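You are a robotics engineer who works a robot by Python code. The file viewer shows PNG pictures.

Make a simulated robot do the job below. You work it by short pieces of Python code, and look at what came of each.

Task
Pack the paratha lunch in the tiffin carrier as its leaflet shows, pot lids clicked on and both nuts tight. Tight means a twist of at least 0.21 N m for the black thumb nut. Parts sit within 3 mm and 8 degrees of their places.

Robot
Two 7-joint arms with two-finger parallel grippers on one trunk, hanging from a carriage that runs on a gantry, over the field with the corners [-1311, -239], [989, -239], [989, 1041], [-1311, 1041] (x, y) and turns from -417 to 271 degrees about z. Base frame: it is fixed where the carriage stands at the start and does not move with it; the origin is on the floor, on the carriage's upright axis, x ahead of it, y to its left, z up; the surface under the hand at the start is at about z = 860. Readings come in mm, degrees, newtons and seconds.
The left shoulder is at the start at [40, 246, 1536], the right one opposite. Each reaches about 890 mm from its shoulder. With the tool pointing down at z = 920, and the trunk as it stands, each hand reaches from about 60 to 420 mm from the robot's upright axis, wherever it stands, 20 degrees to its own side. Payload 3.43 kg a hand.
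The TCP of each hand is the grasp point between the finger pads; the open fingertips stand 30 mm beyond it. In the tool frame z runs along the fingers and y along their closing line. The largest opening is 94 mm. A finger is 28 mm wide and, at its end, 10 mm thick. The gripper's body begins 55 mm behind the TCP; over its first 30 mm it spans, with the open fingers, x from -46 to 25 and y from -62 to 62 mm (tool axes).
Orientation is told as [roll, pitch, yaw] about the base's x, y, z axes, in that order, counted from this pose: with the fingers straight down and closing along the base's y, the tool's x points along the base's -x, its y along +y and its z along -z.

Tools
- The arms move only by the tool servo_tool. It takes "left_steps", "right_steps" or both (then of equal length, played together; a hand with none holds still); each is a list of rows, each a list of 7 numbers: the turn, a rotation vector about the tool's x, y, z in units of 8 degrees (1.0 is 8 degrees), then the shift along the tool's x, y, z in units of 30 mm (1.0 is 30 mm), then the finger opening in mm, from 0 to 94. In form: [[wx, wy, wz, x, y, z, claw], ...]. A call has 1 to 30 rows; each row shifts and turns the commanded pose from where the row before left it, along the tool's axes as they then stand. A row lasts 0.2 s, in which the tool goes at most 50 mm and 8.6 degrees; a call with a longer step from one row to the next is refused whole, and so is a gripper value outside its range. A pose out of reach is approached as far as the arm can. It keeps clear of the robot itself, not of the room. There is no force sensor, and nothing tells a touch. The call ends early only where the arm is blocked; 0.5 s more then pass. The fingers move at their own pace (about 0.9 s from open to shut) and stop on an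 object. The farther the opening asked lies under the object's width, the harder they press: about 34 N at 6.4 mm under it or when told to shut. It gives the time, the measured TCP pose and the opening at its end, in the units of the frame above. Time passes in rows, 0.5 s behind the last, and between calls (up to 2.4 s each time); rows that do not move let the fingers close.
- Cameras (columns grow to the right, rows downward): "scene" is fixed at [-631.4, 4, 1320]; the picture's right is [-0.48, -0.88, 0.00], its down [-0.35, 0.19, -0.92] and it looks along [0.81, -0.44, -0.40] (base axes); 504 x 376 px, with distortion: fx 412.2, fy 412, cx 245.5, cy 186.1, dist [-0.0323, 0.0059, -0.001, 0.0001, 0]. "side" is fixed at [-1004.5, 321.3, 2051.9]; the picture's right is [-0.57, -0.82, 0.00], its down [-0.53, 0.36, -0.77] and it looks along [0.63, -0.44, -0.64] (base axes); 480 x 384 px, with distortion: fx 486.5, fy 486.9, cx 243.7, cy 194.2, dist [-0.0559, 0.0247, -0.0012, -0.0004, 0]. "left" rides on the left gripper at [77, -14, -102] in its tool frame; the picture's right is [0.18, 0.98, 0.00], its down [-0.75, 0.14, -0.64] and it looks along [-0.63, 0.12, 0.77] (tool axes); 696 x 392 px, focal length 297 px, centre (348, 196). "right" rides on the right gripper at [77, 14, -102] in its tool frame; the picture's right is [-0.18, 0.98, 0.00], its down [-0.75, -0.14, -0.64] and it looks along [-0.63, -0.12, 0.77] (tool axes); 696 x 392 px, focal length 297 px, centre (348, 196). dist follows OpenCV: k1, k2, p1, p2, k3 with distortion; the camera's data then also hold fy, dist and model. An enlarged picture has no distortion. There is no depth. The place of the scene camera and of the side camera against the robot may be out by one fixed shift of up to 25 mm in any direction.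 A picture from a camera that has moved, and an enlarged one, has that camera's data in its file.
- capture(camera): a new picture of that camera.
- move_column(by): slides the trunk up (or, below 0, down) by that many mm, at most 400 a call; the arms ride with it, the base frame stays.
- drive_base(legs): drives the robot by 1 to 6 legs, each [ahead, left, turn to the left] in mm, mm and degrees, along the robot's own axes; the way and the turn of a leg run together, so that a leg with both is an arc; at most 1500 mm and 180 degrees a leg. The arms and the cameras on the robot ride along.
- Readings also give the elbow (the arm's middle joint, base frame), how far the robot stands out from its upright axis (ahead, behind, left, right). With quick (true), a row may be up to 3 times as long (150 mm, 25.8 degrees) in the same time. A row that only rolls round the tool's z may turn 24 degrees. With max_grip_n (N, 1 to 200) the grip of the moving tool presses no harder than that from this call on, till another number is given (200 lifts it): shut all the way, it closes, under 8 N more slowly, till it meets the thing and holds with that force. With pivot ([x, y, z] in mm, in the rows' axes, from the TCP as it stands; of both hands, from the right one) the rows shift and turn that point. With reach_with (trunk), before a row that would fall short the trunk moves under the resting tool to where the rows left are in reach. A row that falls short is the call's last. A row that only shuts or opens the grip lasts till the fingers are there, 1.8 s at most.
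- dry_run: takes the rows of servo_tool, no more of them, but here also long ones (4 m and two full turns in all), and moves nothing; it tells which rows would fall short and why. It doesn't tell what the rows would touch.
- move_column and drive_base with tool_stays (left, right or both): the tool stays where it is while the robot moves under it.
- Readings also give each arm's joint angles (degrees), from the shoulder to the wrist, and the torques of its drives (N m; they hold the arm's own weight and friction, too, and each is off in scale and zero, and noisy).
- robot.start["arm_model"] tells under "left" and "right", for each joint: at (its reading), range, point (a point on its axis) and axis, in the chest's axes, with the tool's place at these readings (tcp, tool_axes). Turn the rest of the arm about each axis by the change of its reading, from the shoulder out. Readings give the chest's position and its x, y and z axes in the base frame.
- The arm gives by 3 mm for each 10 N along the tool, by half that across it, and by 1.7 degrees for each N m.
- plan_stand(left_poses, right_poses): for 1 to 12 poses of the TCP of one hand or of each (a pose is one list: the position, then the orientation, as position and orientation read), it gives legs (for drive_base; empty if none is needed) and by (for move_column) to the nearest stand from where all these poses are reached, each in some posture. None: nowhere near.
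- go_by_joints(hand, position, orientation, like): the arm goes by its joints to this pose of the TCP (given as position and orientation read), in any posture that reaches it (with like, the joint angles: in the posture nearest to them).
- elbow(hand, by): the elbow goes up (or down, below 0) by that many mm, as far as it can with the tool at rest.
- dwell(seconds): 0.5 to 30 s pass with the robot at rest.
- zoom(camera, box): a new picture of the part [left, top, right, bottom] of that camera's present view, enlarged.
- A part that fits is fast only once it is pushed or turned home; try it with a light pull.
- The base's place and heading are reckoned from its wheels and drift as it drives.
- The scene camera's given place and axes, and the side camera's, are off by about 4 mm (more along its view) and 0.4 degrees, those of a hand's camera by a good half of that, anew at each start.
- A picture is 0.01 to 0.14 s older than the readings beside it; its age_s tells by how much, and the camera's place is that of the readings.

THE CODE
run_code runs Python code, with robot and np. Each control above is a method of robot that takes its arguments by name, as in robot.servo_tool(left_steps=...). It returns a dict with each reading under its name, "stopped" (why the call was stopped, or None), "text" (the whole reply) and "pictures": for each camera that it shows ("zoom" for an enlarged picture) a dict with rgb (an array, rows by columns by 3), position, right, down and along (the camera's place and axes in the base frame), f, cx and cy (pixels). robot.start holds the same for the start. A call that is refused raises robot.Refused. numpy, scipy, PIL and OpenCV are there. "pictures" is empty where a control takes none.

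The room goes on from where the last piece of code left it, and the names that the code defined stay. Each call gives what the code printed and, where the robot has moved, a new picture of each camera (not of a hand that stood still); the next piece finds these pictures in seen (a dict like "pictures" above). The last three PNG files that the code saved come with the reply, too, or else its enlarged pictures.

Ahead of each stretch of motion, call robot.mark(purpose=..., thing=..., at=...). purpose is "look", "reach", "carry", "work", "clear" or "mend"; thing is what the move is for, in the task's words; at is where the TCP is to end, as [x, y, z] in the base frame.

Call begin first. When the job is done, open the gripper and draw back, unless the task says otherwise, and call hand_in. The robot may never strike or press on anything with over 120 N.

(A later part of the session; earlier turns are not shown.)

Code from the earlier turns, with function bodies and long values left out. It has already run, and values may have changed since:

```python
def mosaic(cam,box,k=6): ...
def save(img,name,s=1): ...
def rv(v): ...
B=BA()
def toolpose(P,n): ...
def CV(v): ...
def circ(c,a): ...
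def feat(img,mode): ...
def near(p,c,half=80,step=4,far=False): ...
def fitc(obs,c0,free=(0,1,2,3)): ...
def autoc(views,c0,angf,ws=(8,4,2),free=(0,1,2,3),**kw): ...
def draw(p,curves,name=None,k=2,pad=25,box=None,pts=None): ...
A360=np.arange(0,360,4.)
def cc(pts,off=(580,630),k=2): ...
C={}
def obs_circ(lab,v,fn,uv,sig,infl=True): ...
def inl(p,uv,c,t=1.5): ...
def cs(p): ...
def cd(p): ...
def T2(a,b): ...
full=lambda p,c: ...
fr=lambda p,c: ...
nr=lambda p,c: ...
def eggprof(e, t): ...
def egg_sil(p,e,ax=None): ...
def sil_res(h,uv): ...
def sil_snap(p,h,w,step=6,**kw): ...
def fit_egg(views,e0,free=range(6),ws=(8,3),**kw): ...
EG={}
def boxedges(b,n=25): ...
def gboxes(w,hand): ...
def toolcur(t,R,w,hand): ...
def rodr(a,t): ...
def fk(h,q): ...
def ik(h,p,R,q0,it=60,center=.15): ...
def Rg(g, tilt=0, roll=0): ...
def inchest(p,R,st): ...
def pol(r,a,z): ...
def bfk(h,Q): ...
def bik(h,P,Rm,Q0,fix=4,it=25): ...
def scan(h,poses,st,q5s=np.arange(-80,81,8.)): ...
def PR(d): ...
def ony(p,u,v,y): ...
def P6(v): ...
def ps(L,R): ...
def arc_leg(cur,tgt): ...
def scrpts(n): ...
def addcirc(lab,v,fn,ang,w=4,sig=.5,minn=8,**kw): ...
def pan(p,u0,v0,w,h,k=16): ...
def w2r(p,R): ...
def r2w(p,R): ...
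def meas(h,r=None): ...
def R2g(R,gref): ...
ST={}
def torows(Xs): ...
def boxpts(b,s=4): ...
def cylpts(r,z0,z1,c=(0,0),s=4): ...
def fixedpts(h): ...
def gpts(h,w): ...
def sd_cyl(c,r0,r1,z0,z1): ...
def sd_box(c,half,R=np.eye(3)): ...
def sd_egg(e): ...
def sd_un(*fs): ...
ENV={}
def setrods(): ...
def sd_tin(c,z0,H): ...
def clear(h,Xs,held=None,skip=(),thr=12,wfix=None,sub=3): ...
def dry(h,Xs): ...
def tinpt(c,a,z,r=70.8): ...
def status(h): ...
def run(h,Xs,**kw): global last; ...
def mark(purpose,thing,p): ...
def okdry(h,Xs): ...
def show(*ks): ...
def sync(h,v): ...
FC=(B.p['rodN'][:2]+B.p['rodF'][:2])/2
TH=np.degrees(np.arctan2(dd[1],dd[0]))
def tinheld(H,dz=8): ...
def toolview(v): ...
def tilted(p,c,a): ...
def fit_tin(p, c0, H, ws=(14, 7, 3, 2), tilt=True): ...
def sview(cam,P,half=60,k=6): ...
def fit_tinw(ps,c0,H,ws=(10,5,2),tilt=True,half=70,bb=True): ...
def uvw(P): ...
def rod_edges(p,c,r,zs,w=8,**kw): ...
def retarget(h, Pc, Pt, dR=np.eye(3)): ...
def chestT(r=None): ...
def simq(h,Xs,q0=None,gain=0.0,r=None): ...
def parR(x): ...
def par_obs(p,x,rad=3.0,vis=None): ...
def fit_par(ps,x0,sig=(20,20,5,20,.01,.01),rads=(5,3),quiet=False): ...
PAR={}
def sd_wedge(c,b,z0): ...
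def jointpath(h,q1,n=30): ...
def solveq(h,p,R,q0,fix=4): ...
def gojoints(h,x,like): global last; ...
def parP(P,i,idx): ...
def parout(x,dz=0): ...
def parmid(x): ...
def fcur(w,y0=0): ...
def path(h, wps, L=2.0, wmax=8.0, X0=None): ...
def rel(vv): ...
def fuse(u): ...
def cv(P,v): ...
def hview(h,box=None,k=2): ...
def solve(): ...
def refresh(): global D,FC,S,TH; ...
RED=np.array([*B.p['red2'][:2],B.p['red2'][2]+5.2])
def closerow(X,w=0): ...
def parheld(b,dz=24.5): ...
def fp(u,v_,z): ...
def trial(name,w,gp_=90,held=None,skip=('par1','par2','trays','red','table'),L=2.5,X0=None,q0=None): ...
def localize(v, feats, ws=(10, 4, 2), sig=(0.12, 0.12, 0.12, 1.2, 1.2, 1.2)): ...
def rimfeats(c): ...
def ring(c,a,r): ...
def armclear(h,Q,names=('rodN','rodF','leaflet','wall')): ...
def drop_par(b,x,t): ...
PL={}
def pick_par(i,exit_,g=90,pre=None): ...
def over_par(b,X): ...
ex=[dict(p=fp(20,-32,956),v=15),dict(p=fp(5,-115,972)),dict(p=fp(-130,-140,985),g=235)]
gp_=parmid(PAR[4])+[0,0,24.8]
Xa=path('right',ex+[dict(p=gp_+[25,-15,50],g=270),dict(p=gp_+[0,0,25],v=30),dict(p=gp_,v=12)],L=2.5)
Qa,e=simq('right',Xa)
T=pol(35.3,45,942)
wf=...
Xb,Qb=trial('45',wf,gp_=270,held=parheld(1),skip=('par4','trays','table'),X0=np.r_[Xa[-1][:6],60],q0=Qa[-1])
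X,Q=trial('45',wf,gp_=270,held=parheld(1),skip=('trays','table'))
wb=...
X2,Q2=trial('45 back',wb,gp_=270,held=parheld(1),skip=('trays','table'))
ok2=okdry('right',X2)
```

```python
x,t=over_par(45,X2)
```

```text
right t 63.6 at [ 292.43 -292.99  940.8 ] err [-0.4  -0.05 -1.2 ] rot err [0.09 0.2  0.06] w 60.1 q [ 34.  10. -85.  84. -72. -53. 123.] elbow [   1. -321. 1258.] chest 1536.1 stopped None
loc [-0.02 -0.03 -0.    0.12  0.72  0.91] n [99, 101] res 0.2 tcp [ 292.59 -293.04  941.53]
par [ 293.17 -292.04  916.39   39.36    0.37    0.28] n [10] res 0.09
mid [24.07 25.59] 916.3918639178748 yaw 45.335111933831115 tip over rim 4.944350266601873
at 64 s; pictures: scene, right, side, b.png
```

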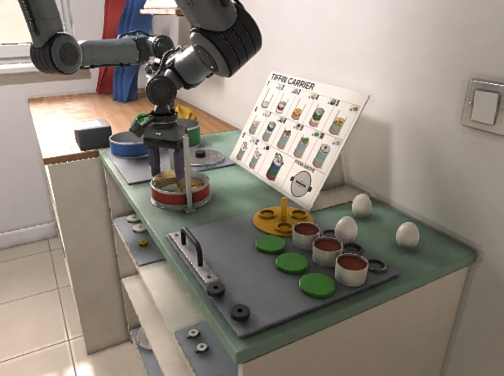

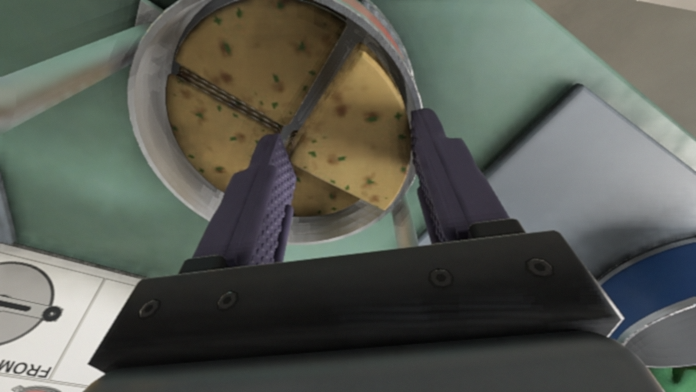

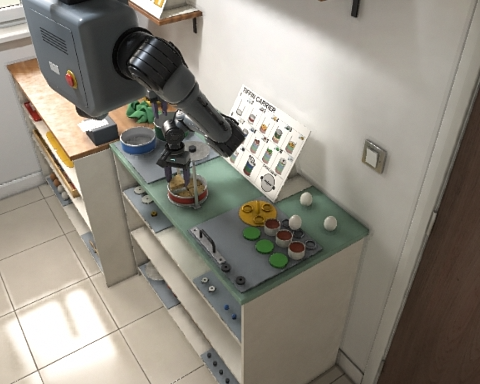

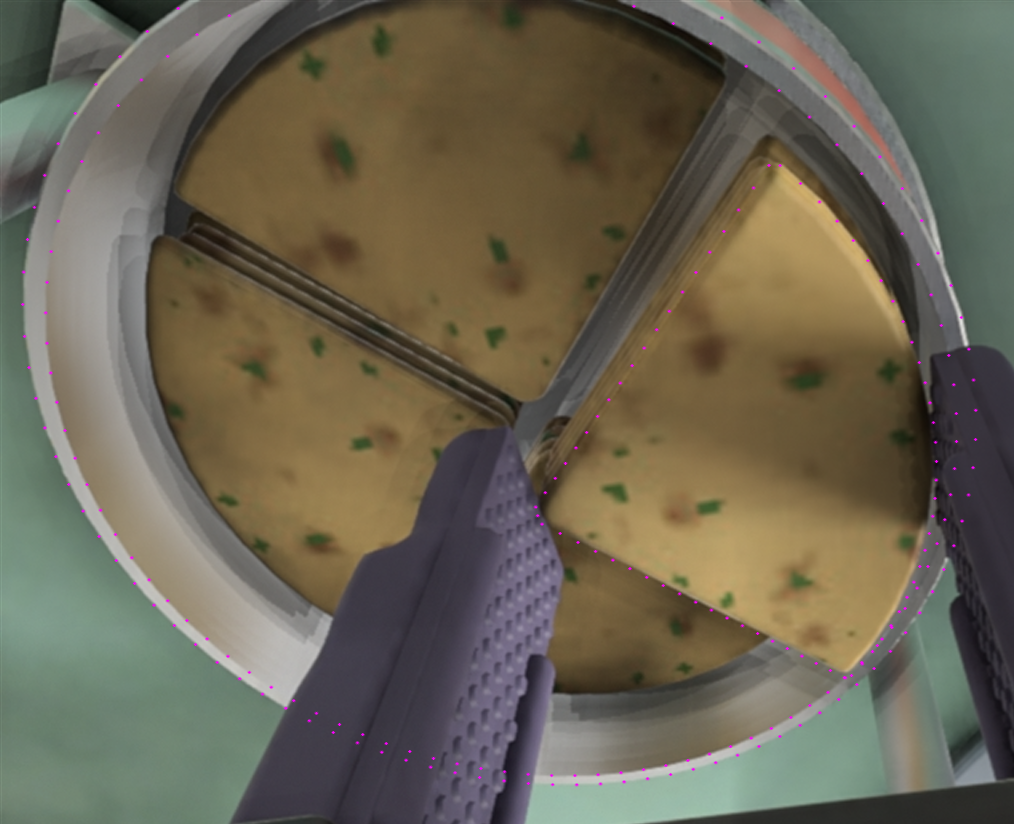

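```python
PL[45]=drop_par(45,x,t)
v=hview('right',[80,0,480,261],2); localize(v,rimfeats(RED)); p=CV(v)
for b in PL:
    y,_=fit_par([p],PL[b],sig=(20,20,.3,10,.1,.1),quiet=True); print(b,uvw(parmid(y))-uvw(pol(35.3,b,0)),y[3]-TH)
```

```text
corr [ 0.82 -0.72 -4.14] -0.33511193383111504
right t 64.5 at [ 293.13 -294.09  937.9 ] err [-0.52 -0.43  0.04] rot err [ 0.09  0.2  -0.2 ] w 68.2 q [ 34.  10. -85.  83. -71. -53. 123.] elbow [   2. -322. 1255.] chest 1536.1 stopped None
loc [-0.04 -0.   -0.   -0.5   0.4   0.31] n [98, 98] res 0.2 tcp [ 293.29 -293.56  937.82]
par [ 293.39 -292.31  887.5    38.5     0.2    -0.16] n [10] res 0.12
landed [24.31 25.36] off [-0.65  0.4 ] 887.4945357542653 yaw 44.47229389340742
loc [-0.03 -0.01 -0.   -0.51  0.4   0.33] n [102, 99] res 0.19 tcp [ 293.28 -293.57  937.84]
135 [-0.27  0.69] 135.00548693000405
225 [-0.65 -0.13] 225.30791469105367
315 [0.14 0.04] 315.0468576003841
45 [-0.65  0.41] 44.47058632038304
at 65 s; pictures: scene, right, side, a.png
```

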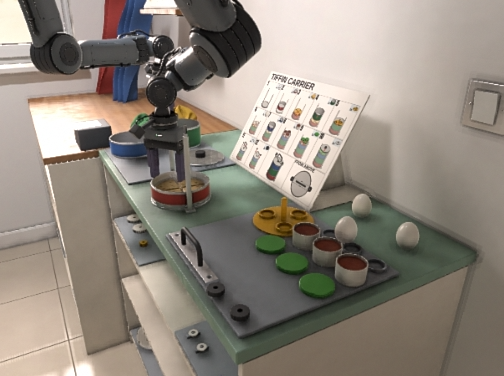

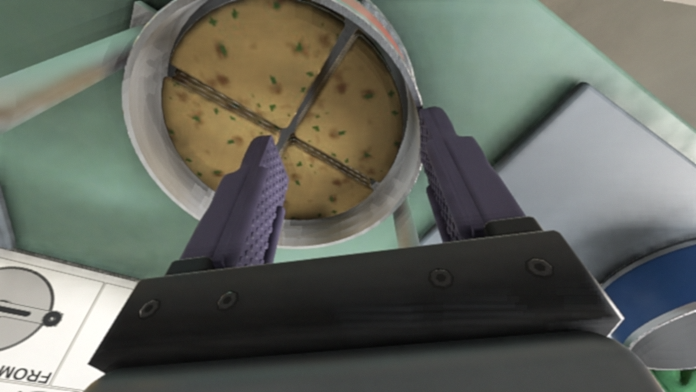

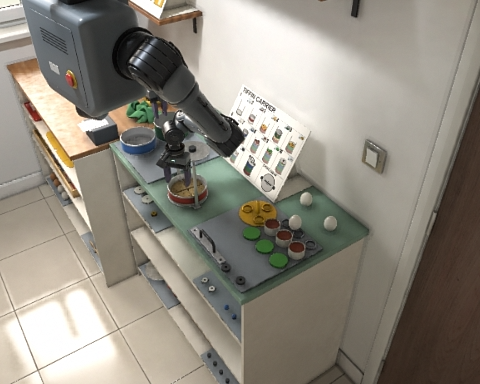

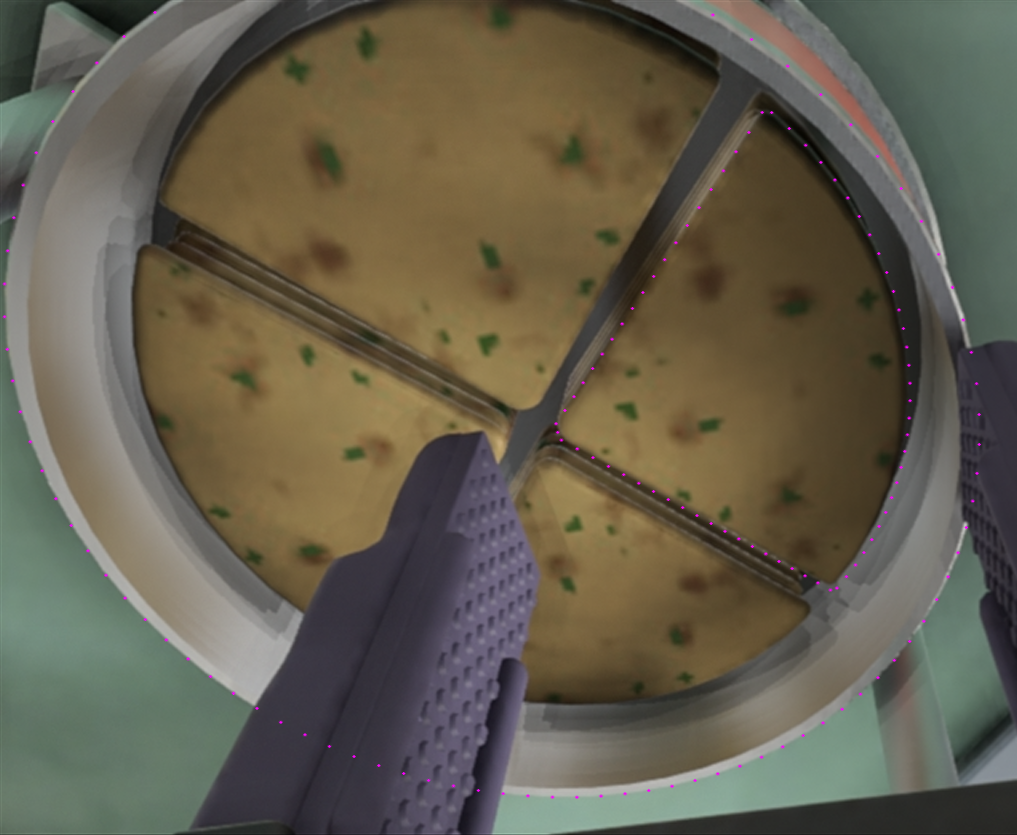

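```python
ST['right'][:3]+=[-.3,.1,0]
ENV['pars']=sd_cyl(RED,0,66,865,887.6)
ENV['rack']=sd_un(sd_cyl(B.p['post'],0,67.6,866,878.5),sd_cyl(B.p['post'],0,6,866,926))
gr=B.p['post']+[0,0,10]
X=path('right',[dict(p=pol(35.3,45,955)+[-3,-3,0],v=15),dict(p=fp(12,0,968),v=30),dict(p=fp(0,-130,985),g=135),dict(p=gr+[40,5,62],g=220),dict(p=gr+[0,0,42],g=235,v=25)],L=2.5); X[6:,6]=36
clear('right',X,thr=20,sub=2); Q,e=simq('right',X); armclear('right',Q)
if okdry('right',X):
    mark('clear','paratha',X[-1]); run('right',X)
vl=hview('left',[0,0,580,230],2); p=CV(vl)
GR=np.array([*B.p['green'][:2],B.p['green'][2]+5.2]); BL_=np.array([*B.p['blue'][:2],B.p['blue'][2]+5.2])
localize(vl,rimfeats(GR)+rimfeats(BL_),ws=(6,3,2)); print(ST['left'])
draw(CV(vl),[circ([*c,r],A360) for c in(GR,BL_) for r in(70.05,73)],'a.png',k=1.4)
```

```text
rows 20 clear: tip-red 2.8@939, plug-rodF 7.0@939, body-rodF 12.6@966, cam-rodN 16.6@978, fin-rodF 19.5@966
forearm {'rodN': 67, 'rodF': 26} q end [  59.   49. -103.   96.  -54.  -23.   -4.] elbow [-199. -374. 1405.]
right t 69.0 at [  20.5  -465.83  979.2 ] err [-0.91 -1.16  1.32] rot err [ 0.14  0.02 -0.21] w 36.0 q [  61.   49. -106.   96.  -54.  -22.   -3.] elbow [-197. -378. 1408.] chest 1536.4 stopped None
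loc [-0.    0.05 -0.04  0.54 -0.2  -0.15] n [1, 6, 89, 65] res 0.25 tcp [ 662.14 -414.19 1004.19]
[ 663.   -418.04 1004.2     0.      0.      0.     30.  ]
at 69 s; pictures: scene, right, side, a.png
```

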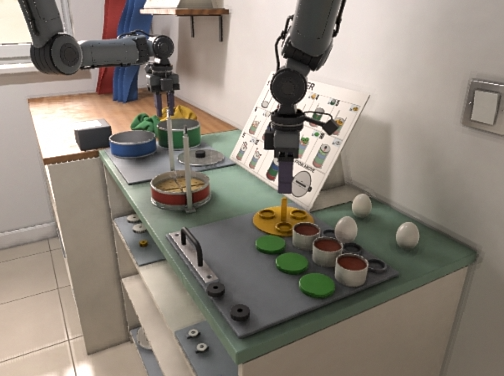

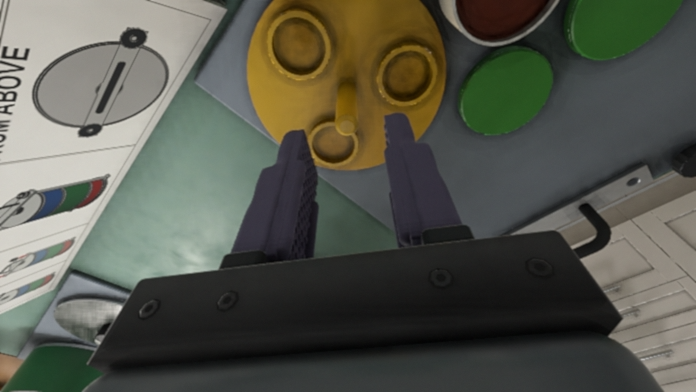

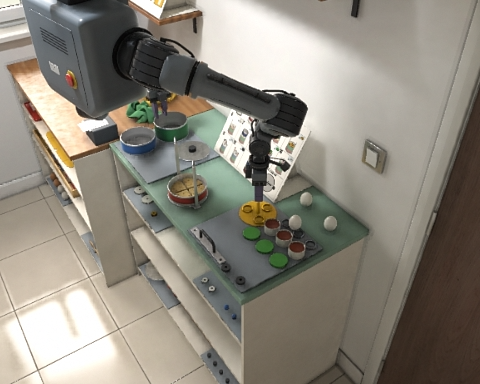

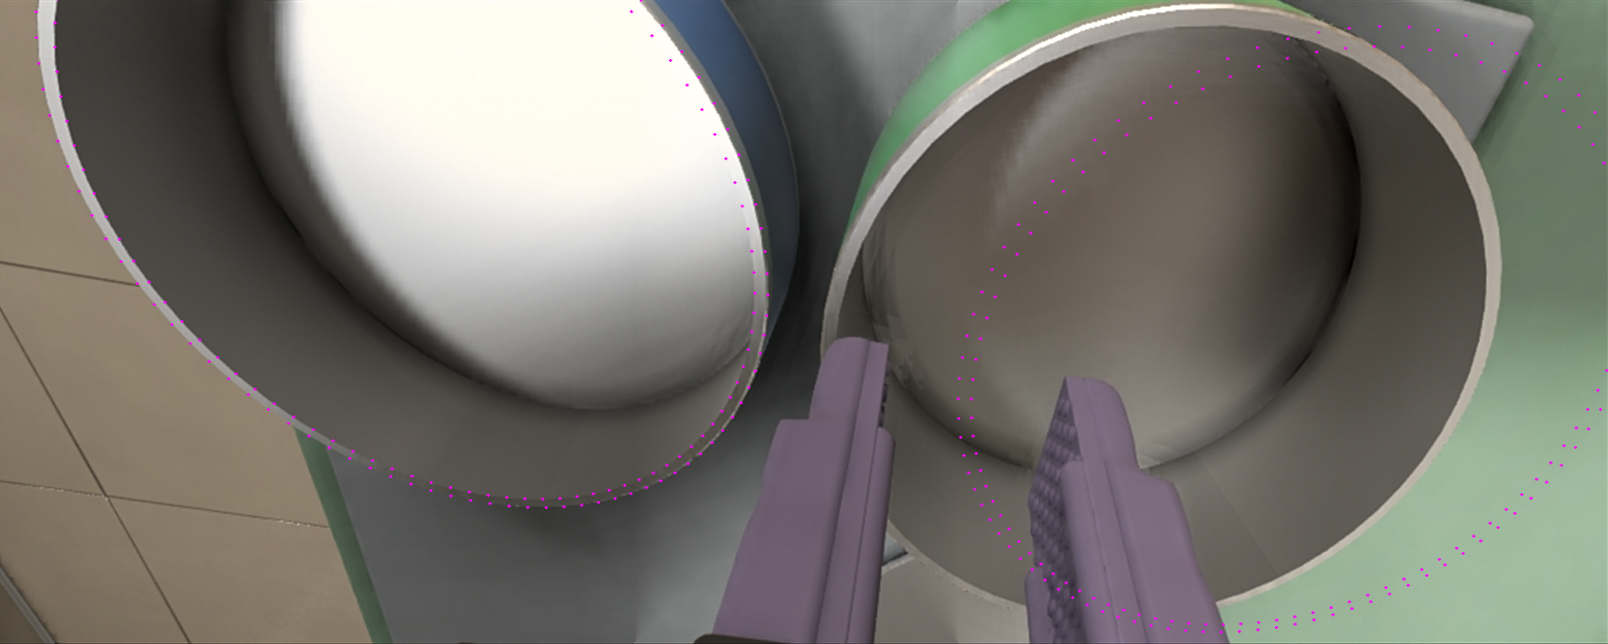

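```python
MSb=mosaic('scene',[95,95,430,345],3); MDb=mosaic('side',[110,100,345,300],3)
def overlay_all(p,name,k=1.5):
    cur=[circ([*GR,73],A360),circ([*BL_,73],A360),circ([*RED,73],A360),circ([*B.p['knob'],15],A360),circ([*B.p['post'][:2],*B.p['rackzr']],A360)]
    cur+=[circ([*B.p[n],902,27.5],A360) for n in('pot1','pot2','pot3')]+[circ(C[n],A360) for n in('lid1','lid2','lid3')]+[circ([*B.p[n],15],A360) for n in('nut1','nut2')]+[circ([*B.p[n],5],A360[::4]) for n in('hole1','hole2','rodN','rodF')]
    H,W=p['rgb'].shape[:2]; return draw(p,cur,name,k=k,box=[0,0,W,H],pts=np.vstack([egg_sil(p,e) for e in EG.values()]))
overlay_all(CV(MSb),'a.png'); overlay_all(CV(MDb),'b.png',2)
p=CV(vl); uv=np.array([(1501,270),(1440,95),(1370,35),(1465,420),(1330,550),(1225,603),(1020,600),(905,533),(823,335)])/1.4
c,e=fitc([(p,uv)],[*GR,73],(0,1)); print(c,e,c[:3]-GR)
x=fit_tinw([CV(MSb),CV(MDb)],c[:3],74.1); print(x[:3]-GR)
```

```text
[ 653.14 -478.4   941.3    73.  ] 32.84 [-9.36  9.    0.  ]
tin [ 659.8  -456.48  941.63    0.04   -0.14] n [59, 57, 45, 71, 66, 45] res 0.18
[-2.7  30.92  0.33]
at 69 s; pictures: a.png, b.png
```

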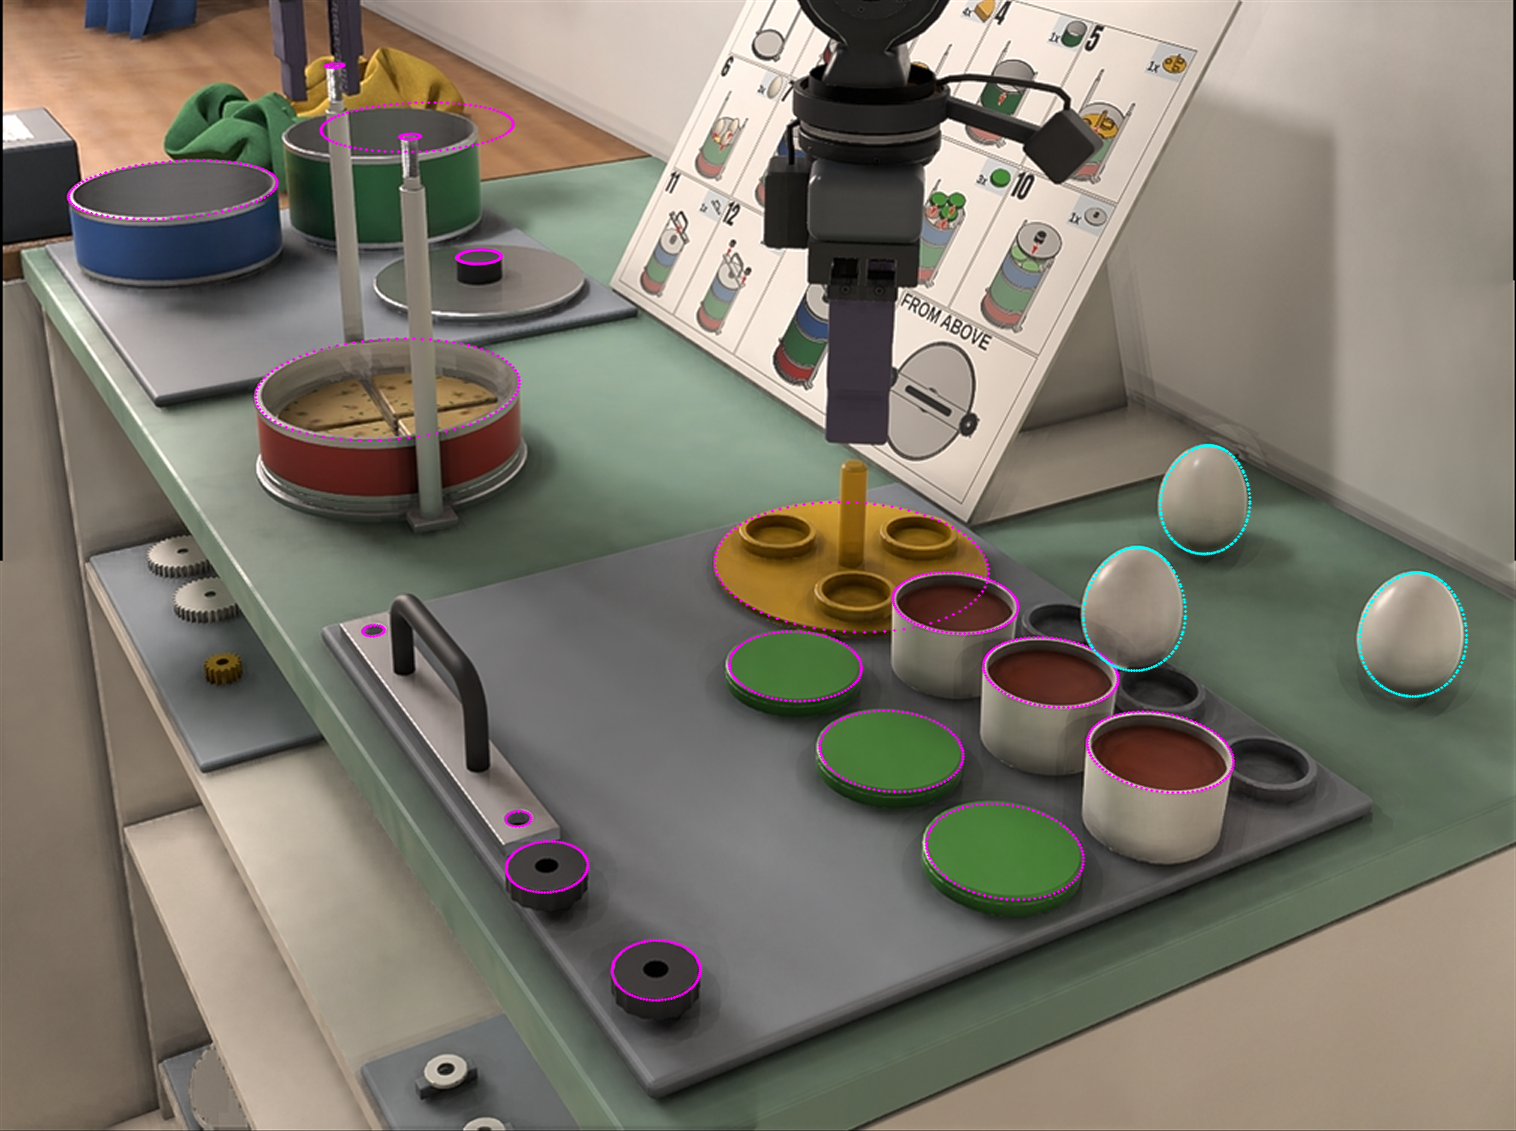

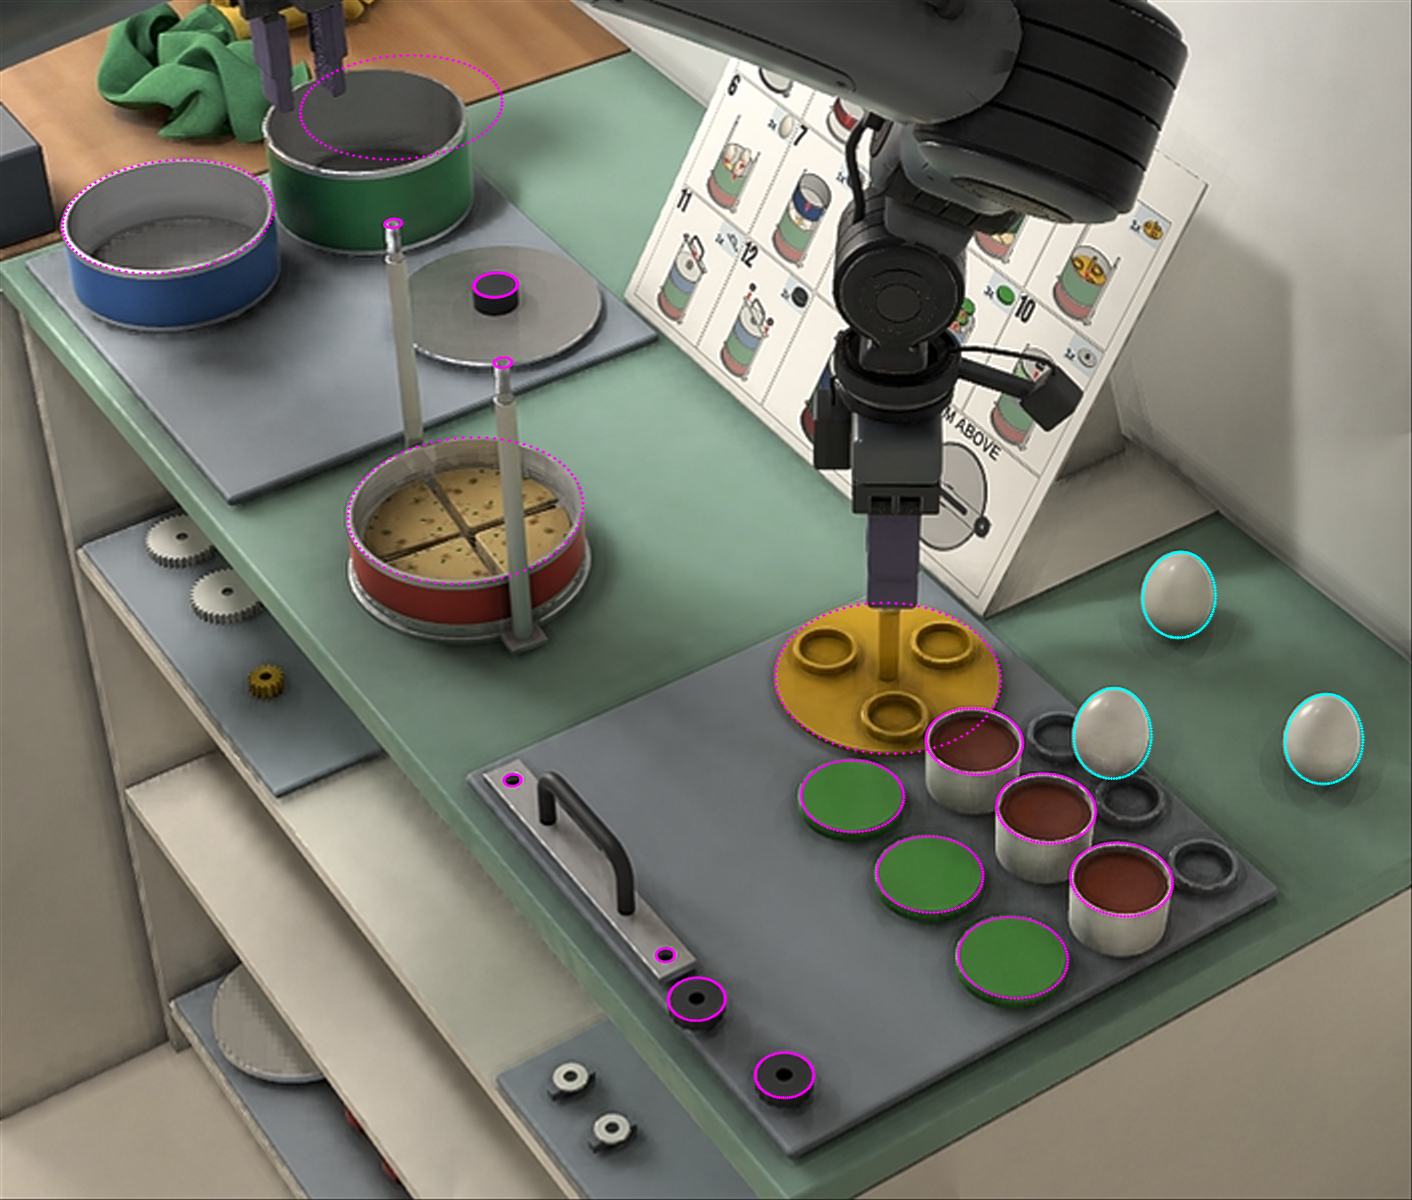

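```python
GR=x[:3].copy(); localize(vl,rimfeats(GR)+rimfeats(BL_),ws=(6,3,2)); sync('left',vl)
ENV['green']=sd_tin(GR,GR[2]-74.1,74.1); ENV['blue']=sd_tin(BL_,BL_[2]-54.1,54.1)
gg=tinpt(GR,125,GR[2]+8)
X=path('left',[dict(p=gg+[0,0,38],g=35,t=0,r=0,w=24),dict(p=gg,v=18)],L=2); clear('left',X,thr=20)
if okdry('left',X):
    mark('reach','green tin',gg); run('left',closerow(X),max_grip_n=200)
v=hview('left',[330,0,696,280],2); xt,q,cur=fit_tin(toolview(v),[0,-70.8,-8],74.1); draw(q,cur,'a.png',k=1.5)
def tinheld(H,dz=8,y=70.8): return np.vstack([cylpts(73.2,dz,dz+H-5,(0,y),3),cylpts(68.5,dz+H-5,dz+H,(0,y),3)])
Xc=path('left',[dict(d=[0,0,68],v=28),dict(p=[470,-215,1020],g=8),dict(p=pol(158,90,1012)+[55,0,0],g=TH),dict(p=pol(140,90,1005)+[5,0,0],v=35),dict(p=pol(70.8+26,90,1000),v=25)],L=3)
clear('left',Xc,tinheld(74.1),skip=('green','trays'),thr=25,wfix=4); Q,e=simq('left',Xc); armclear('left',Q); print(okdry('left',Xc))
```

```text
loc [-0.11  0.15  0.03  0.65  0.32 -0.19] n [86, 141, 88, 63] res 0.21 tcp [ 662.25 -413.66 1004.15]
sync [ 662.25 -413.66 1004.15    0.35    0.07   -0.01   30.  ]
rows 9 clear: tip-green 9.4@971, tip-blue 11.5@951, fin-green 12.5@950
left t 71.8 at [ 618.31 -399.15  949.1 ] err [-0.88 -0.67 -0.53] rot err [ 0.28 -0.05 -0.01] w 3.5 q [ -1.   1.  13.  87. -15. -86. -63.] elbow [ 498.  -64. 1197.] chest 1536.4 stopped None
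tin [ -0.48 -70.75  -7.27  -0.05   0.14] n [39, 41, 57] res 0.21
rows 18 clear: held-rodF 1.4@1013, held-rodN 6.6@1000, held-blue 6.8@1010, held-table 10.2@951, held-red 11.3@1000, tip-blue 16.8@951
forearm {} q end [-14.  15. -49. 112. -26. -92. -29.] elbow [ 533.   26. 1207.]
True
at 72 s; pictures: scene, left, side, a.png
```

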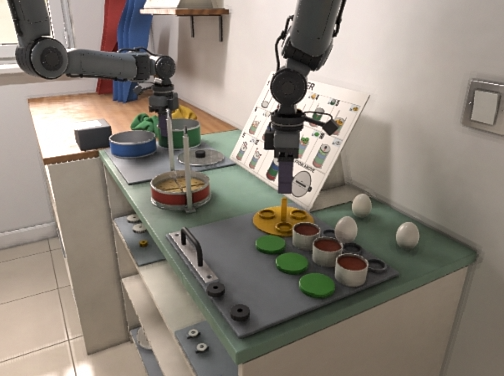

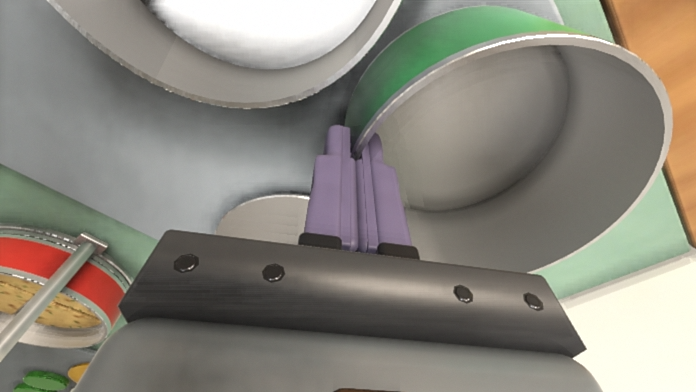

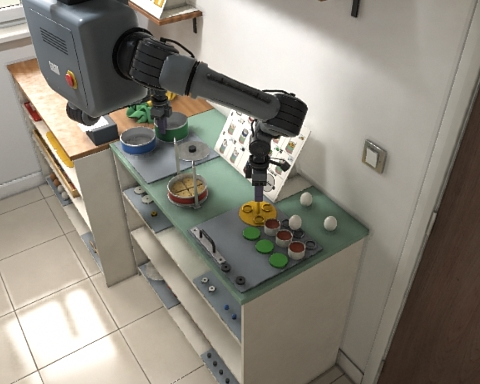

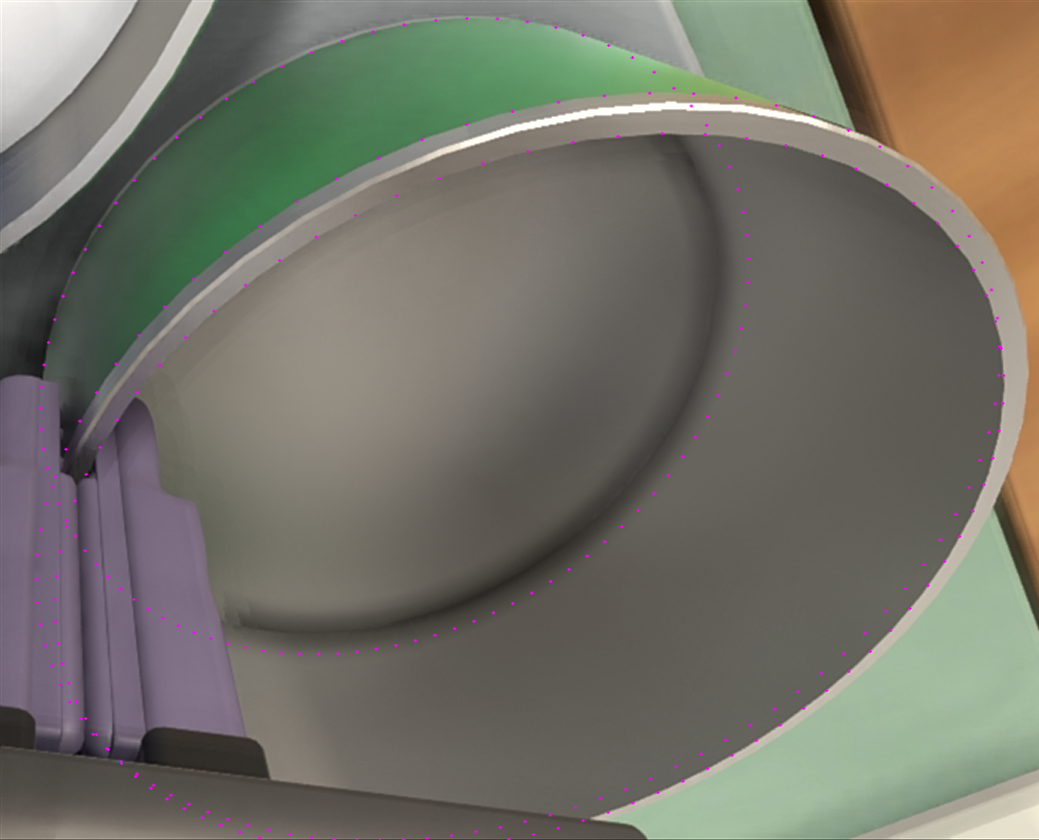

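```python
ST['left'][2]-=.5
Xc=path('left',[dict(d=[0,0,74],v=28),dict(p=fp(165,160,1022),g=2),dict(p=fp(55,172,1012),g=TH),dict(p=fp(3,135,1005),v=35),dict(p=fp(0,70.8+26,999),v=22)],L=2.5)
clear('left',Xc,tinheld(74.1,7.3),skip=('green','trays','table'),thr=25,wfix=4); Q,e=simq('left',Xc); armclear('left',Q)
if okdry('left',Xc):
    mark('carry','green tin',pol(70.8,90,983)); run('left',Xc)
fz=np.vstack([circ([*FC,870,90],A360),circ([*FC,1000,90],A360)+[0,25,0]])
sv=sview('scene',fz); dv=sview('side',fz); save(sv['rgb'],'a.png',1.4); save(dv['rgb'],'b.png',1.4)
x=fit_tinw([CV(sv),CV(dv)],pol(26,90,991.7),74.1); print(uvw(x))
v=hview('left',[330,0,696,280],2); xt,q,cur=fit_tin(toolview(v),[-.5,-70.8,-7.3],74.1); t,R=toolpose(B.p,v['pose']); Pw=t+R@(xt[:3]*[1,-1,-1]); print('via hand',Pw,uvw(Pw))
xr=fit_tinw([CV(sv),CV(dv)],RED,42.2,ws=(3,2),tilt=False); print('red',xr[:3]-RED)
```

```text
rows 18 clear: held-rodN 6.6@999, held-rodF 6.6@999, held-red 11.0@999, held-blue 11.2@1002, tip-blue 16.8@951
forearm {} q end [-14.  15. -49. 112. -26. -92. -29.] elbow [ 534.   26. 1207.]
left t 75.9 at [ 276.95 -218.68  999.5 ] err [1.46 0.2  0.5 ] rot err [ 0.4  -0.04 -0.14] w 3.8 q [-14.  15. -50. 112. -23. -92. -32.] elbow [ 533.   27. 1208.] chest 1536.6 stopped None
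tin [ 267.2  -288.84  990.79    0.7     0.4 ] n [65, 65, 42, 61, 59, 20] res 0.2
[-0.96 26.36]
tin [ -0.53 -70.91  -7.96   0.15  -0.01] n [40, 42, 53] res 0.24
via hand [ 268.05 -289.13  990.89] [-0.09 26.16]
tin [ 265.31 -314.89  906.49    0.      0.  ] n [66, 66, 14, 55, 65, 22] res 0.2
red [-0.07 -0.07 -0.1 ]
at 76 s; pictures: scene, left, side, a.png, b.png
```

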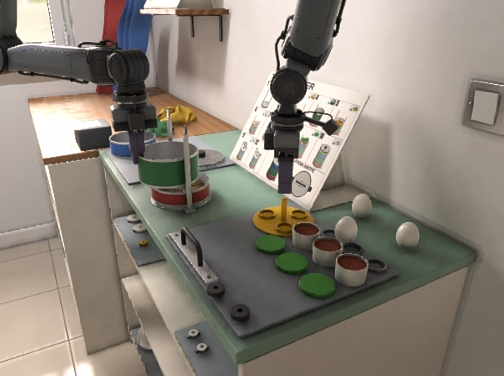

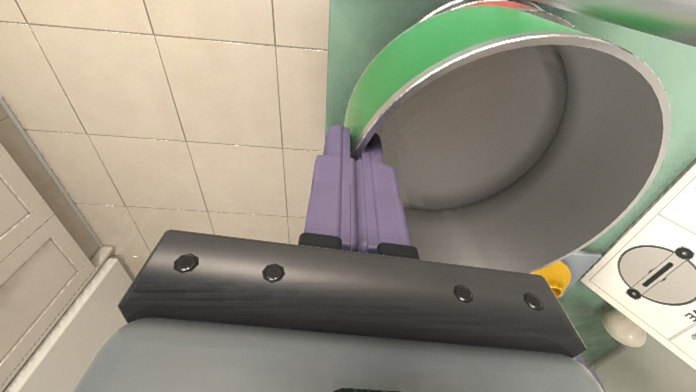

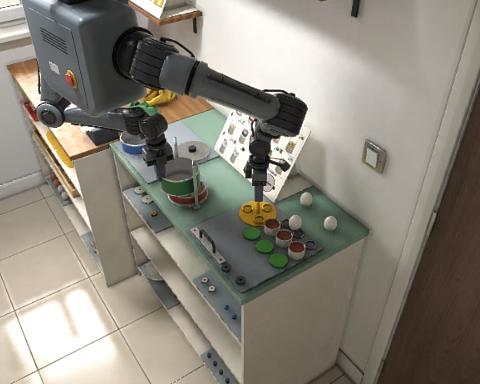

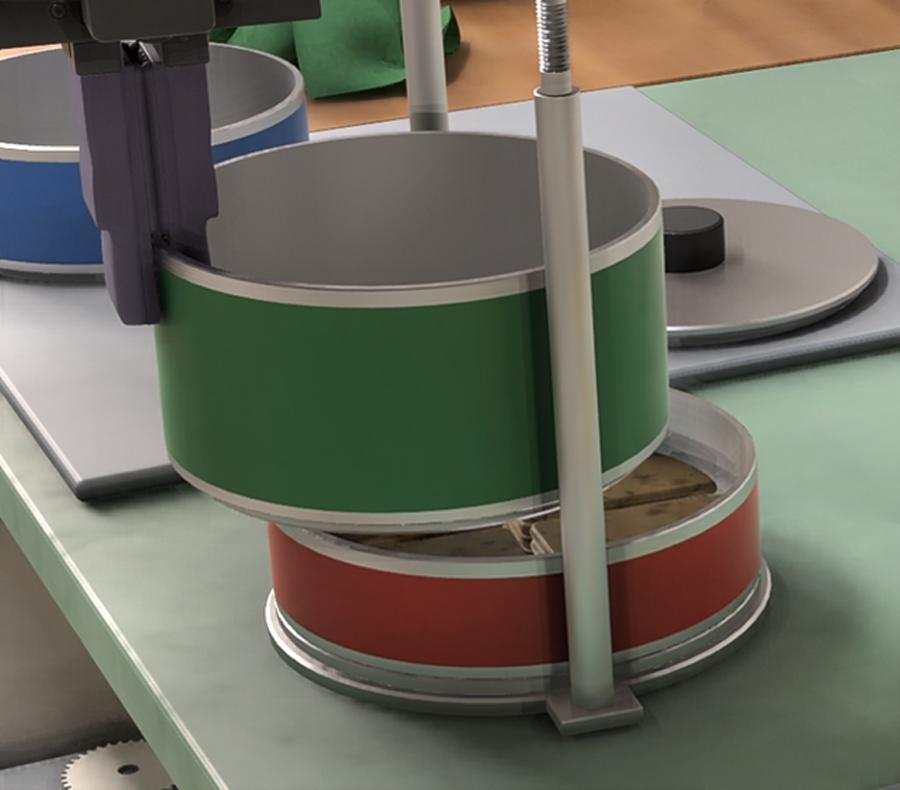

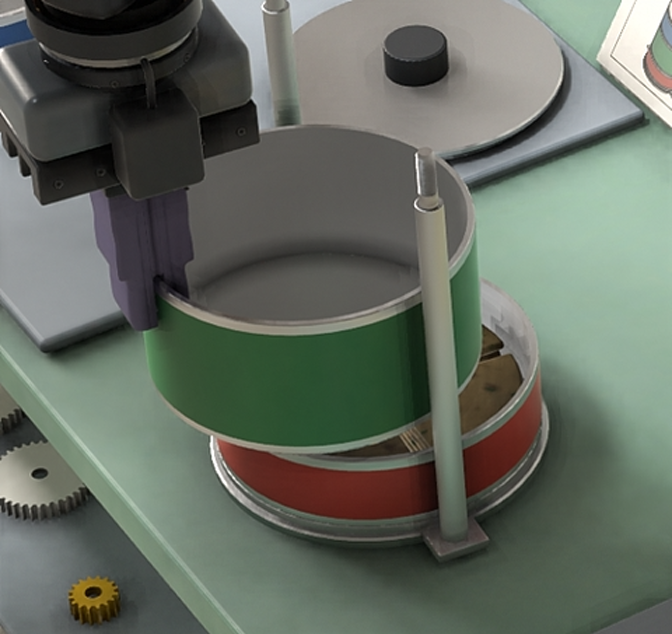

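```python
tg=retarget('left',[267.5,x[1],x[2]],[*RED[:2],976.4],rv([-.6,-.25,0]))
X=path('left',[dict(tg,p=tg['p']+[0,0,12],v=14),dict(tg,v=6)],L=1.5)
mark('carry','green tin',tg['p']); run('left',X)
sv=sview('scene',fz); dv=sview('side',fz); save(sv['rgb'],'a.png',1.6)
x=fit_tinw([CV(sv),CV(dv)],[*RED[:2],976.8],74.1); print(uvw(x))
```

```text
left t 77.3 at [ 274.74 -246.08  983.7 ] err [ 1.41 -1.3  -0.22] rot err [ 0.16 -0.11 -0.24] w 3.8 q [-10.  13. -50. 107. -23. -90. -32.] elbow [ 527.    7. 1203.] chest 1536.6 stopped None
tin [ 265.78 -314.99  975.66   -0.04    0.08] n [66, 66, 43, 61, 65, 24] res 0.24
[0.34 0.21]
at 77 s; pictures: scene, left, side, a.png
```

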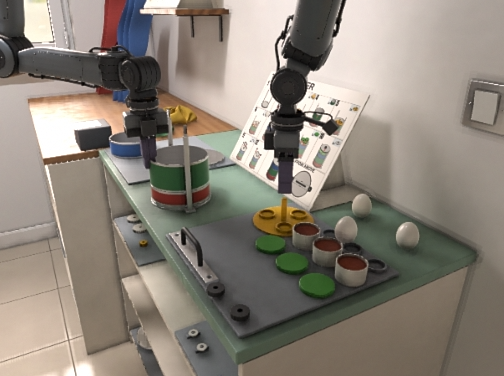

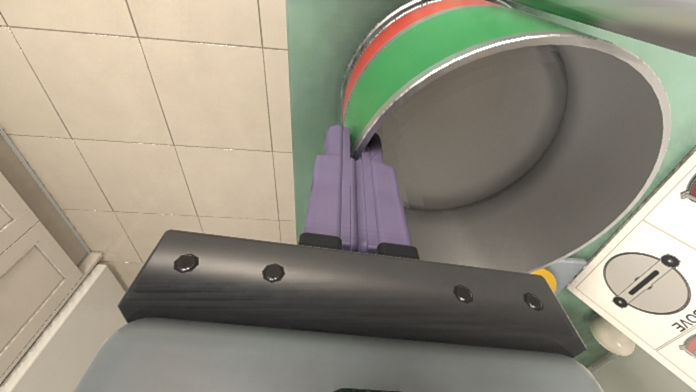

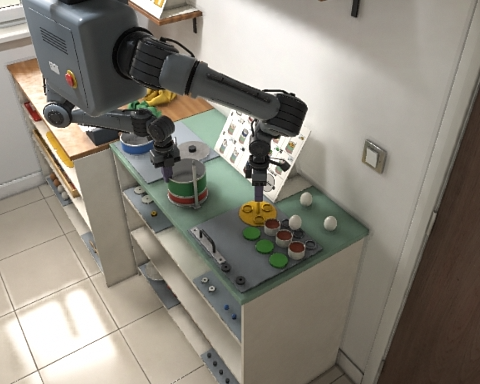

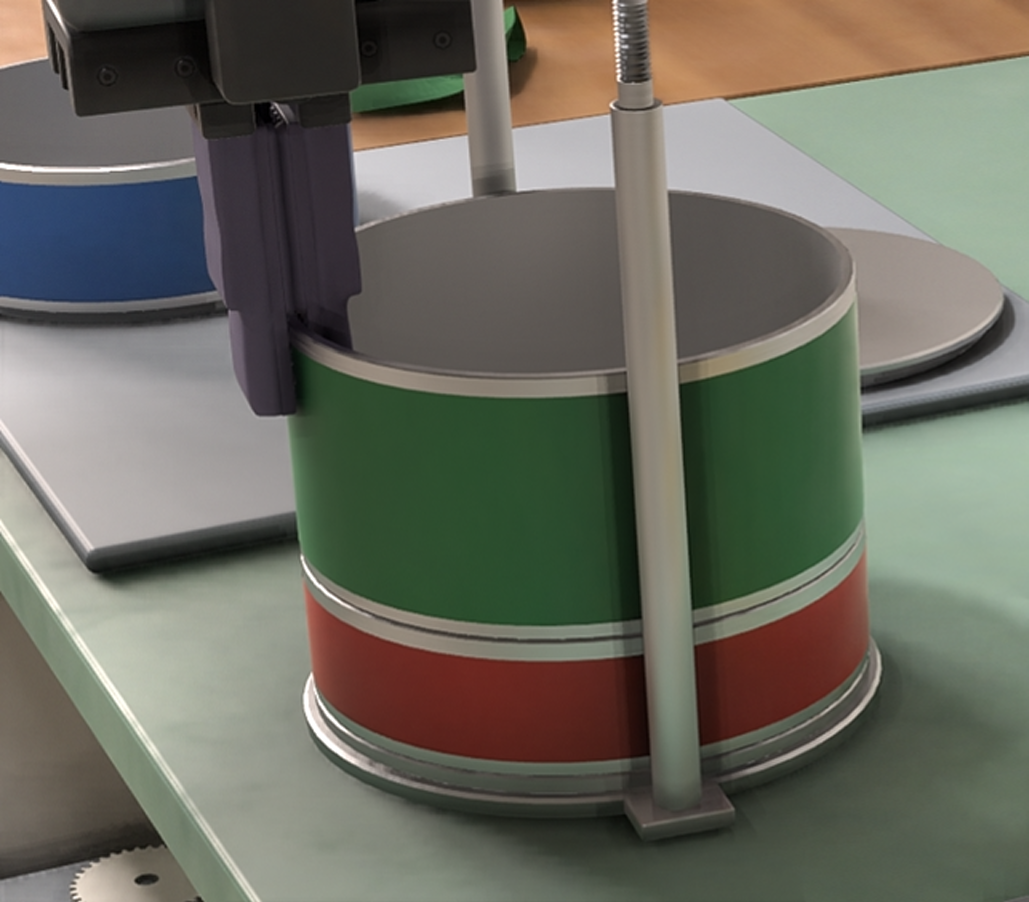

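```python
ENV['green']=sd_tin(x,x[2]-74.1,74.1)
gb=tinpt(BL_,90,BL_[2]+8)
X=path('left',[dict(d=[0,0,36],v=25),dict(p=[420,-220,1025],g=0,t=0,r=0),dict(p=gb+[0,0,55])],L=3,X0=np.r_[ST['left'][:6],24])
X=np.vstack([ST['left'],X]); clear('left',X[1:],thr=30)
if okdry('left',X):
    mark('clear','green tin',X[-1]); run('left',X)
sv=sview('scene',fz); dv=sview('side',fz); x=fit_tinw([CV(sv),CV(dv)],x[:3],74.1,ws=(4,2)); print(uvw(x)); GRN=x[:3].copy(); ENV['green']=sd_tin(GRN,GRN[2]-74.1,74.1)
v=hview('right',[200,0,696,200],2.5); p=CV(v)
RK=np.r_[B.p['post'][:2],B.p['rackzr']]
localize(v,[(RK,full,dict(mode='chroma',minq=8))]+[(np.r_[B.p['pot1'],B.p['potzr']],full,dict(sign=1,minq=6))],ws=(8,4,2)); p=CV(v); print(ST['right'])
rg=[]
for a in(30,150,270):
    c,e,_=autoc([p],[*(RK[:2]+41*np.array([np.cos(np.radians(a)),np.sin(np.radians(a))])),878.5,16.3],full,ws=(6,3,2),free=(0,1),sign=1); rg.append(c); d=c[:2]-RK[:2]; print(np.hypot(*d),np.degrees(np.arctan2(d[1],d[0])),e)
draw(p,[circ(RK,A360),circ([*B.p['post'],4.5],A360[::4])]+[circ(c,A360[::2]) for c in rg],'a.png',k=2)
```

```text
rows 13 clear: tip-green 2.8@1007, fin-green 13.6@985
left t 81.5 at [ 652.95 -226.76  984.4 ] err [-1.36 -1.43  0.14] rot err [-0.1   0.1  -0.11] w 23.6 q [ -20.  -13.   31.  113.    0.  -89. -134.] elbow [ 409.   36. 1215.] chest 1535.6 stopped None
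tin [ 265.91 -315.07  975.39    0.08    0.23] n [66, 66, 47, 65, 66, 35] res 0.15
[0.48 0.15]
loc [ 0.07  0.1   0.15  0.65  0.51 -0.29] n [57, 37] res 0.27 tcp [  20.76 -464.3   977.93]
[  21.41 -464.67  977.88  235.      0.      0.     36.  ]
41.17381206572368 29.837963429246503 0.02
40.6823604298928 150.0377070831309 0.27
41.073612803045 -89.4910416225194 0.25
at 82 s; pictures: scene, left, side, a.png
```

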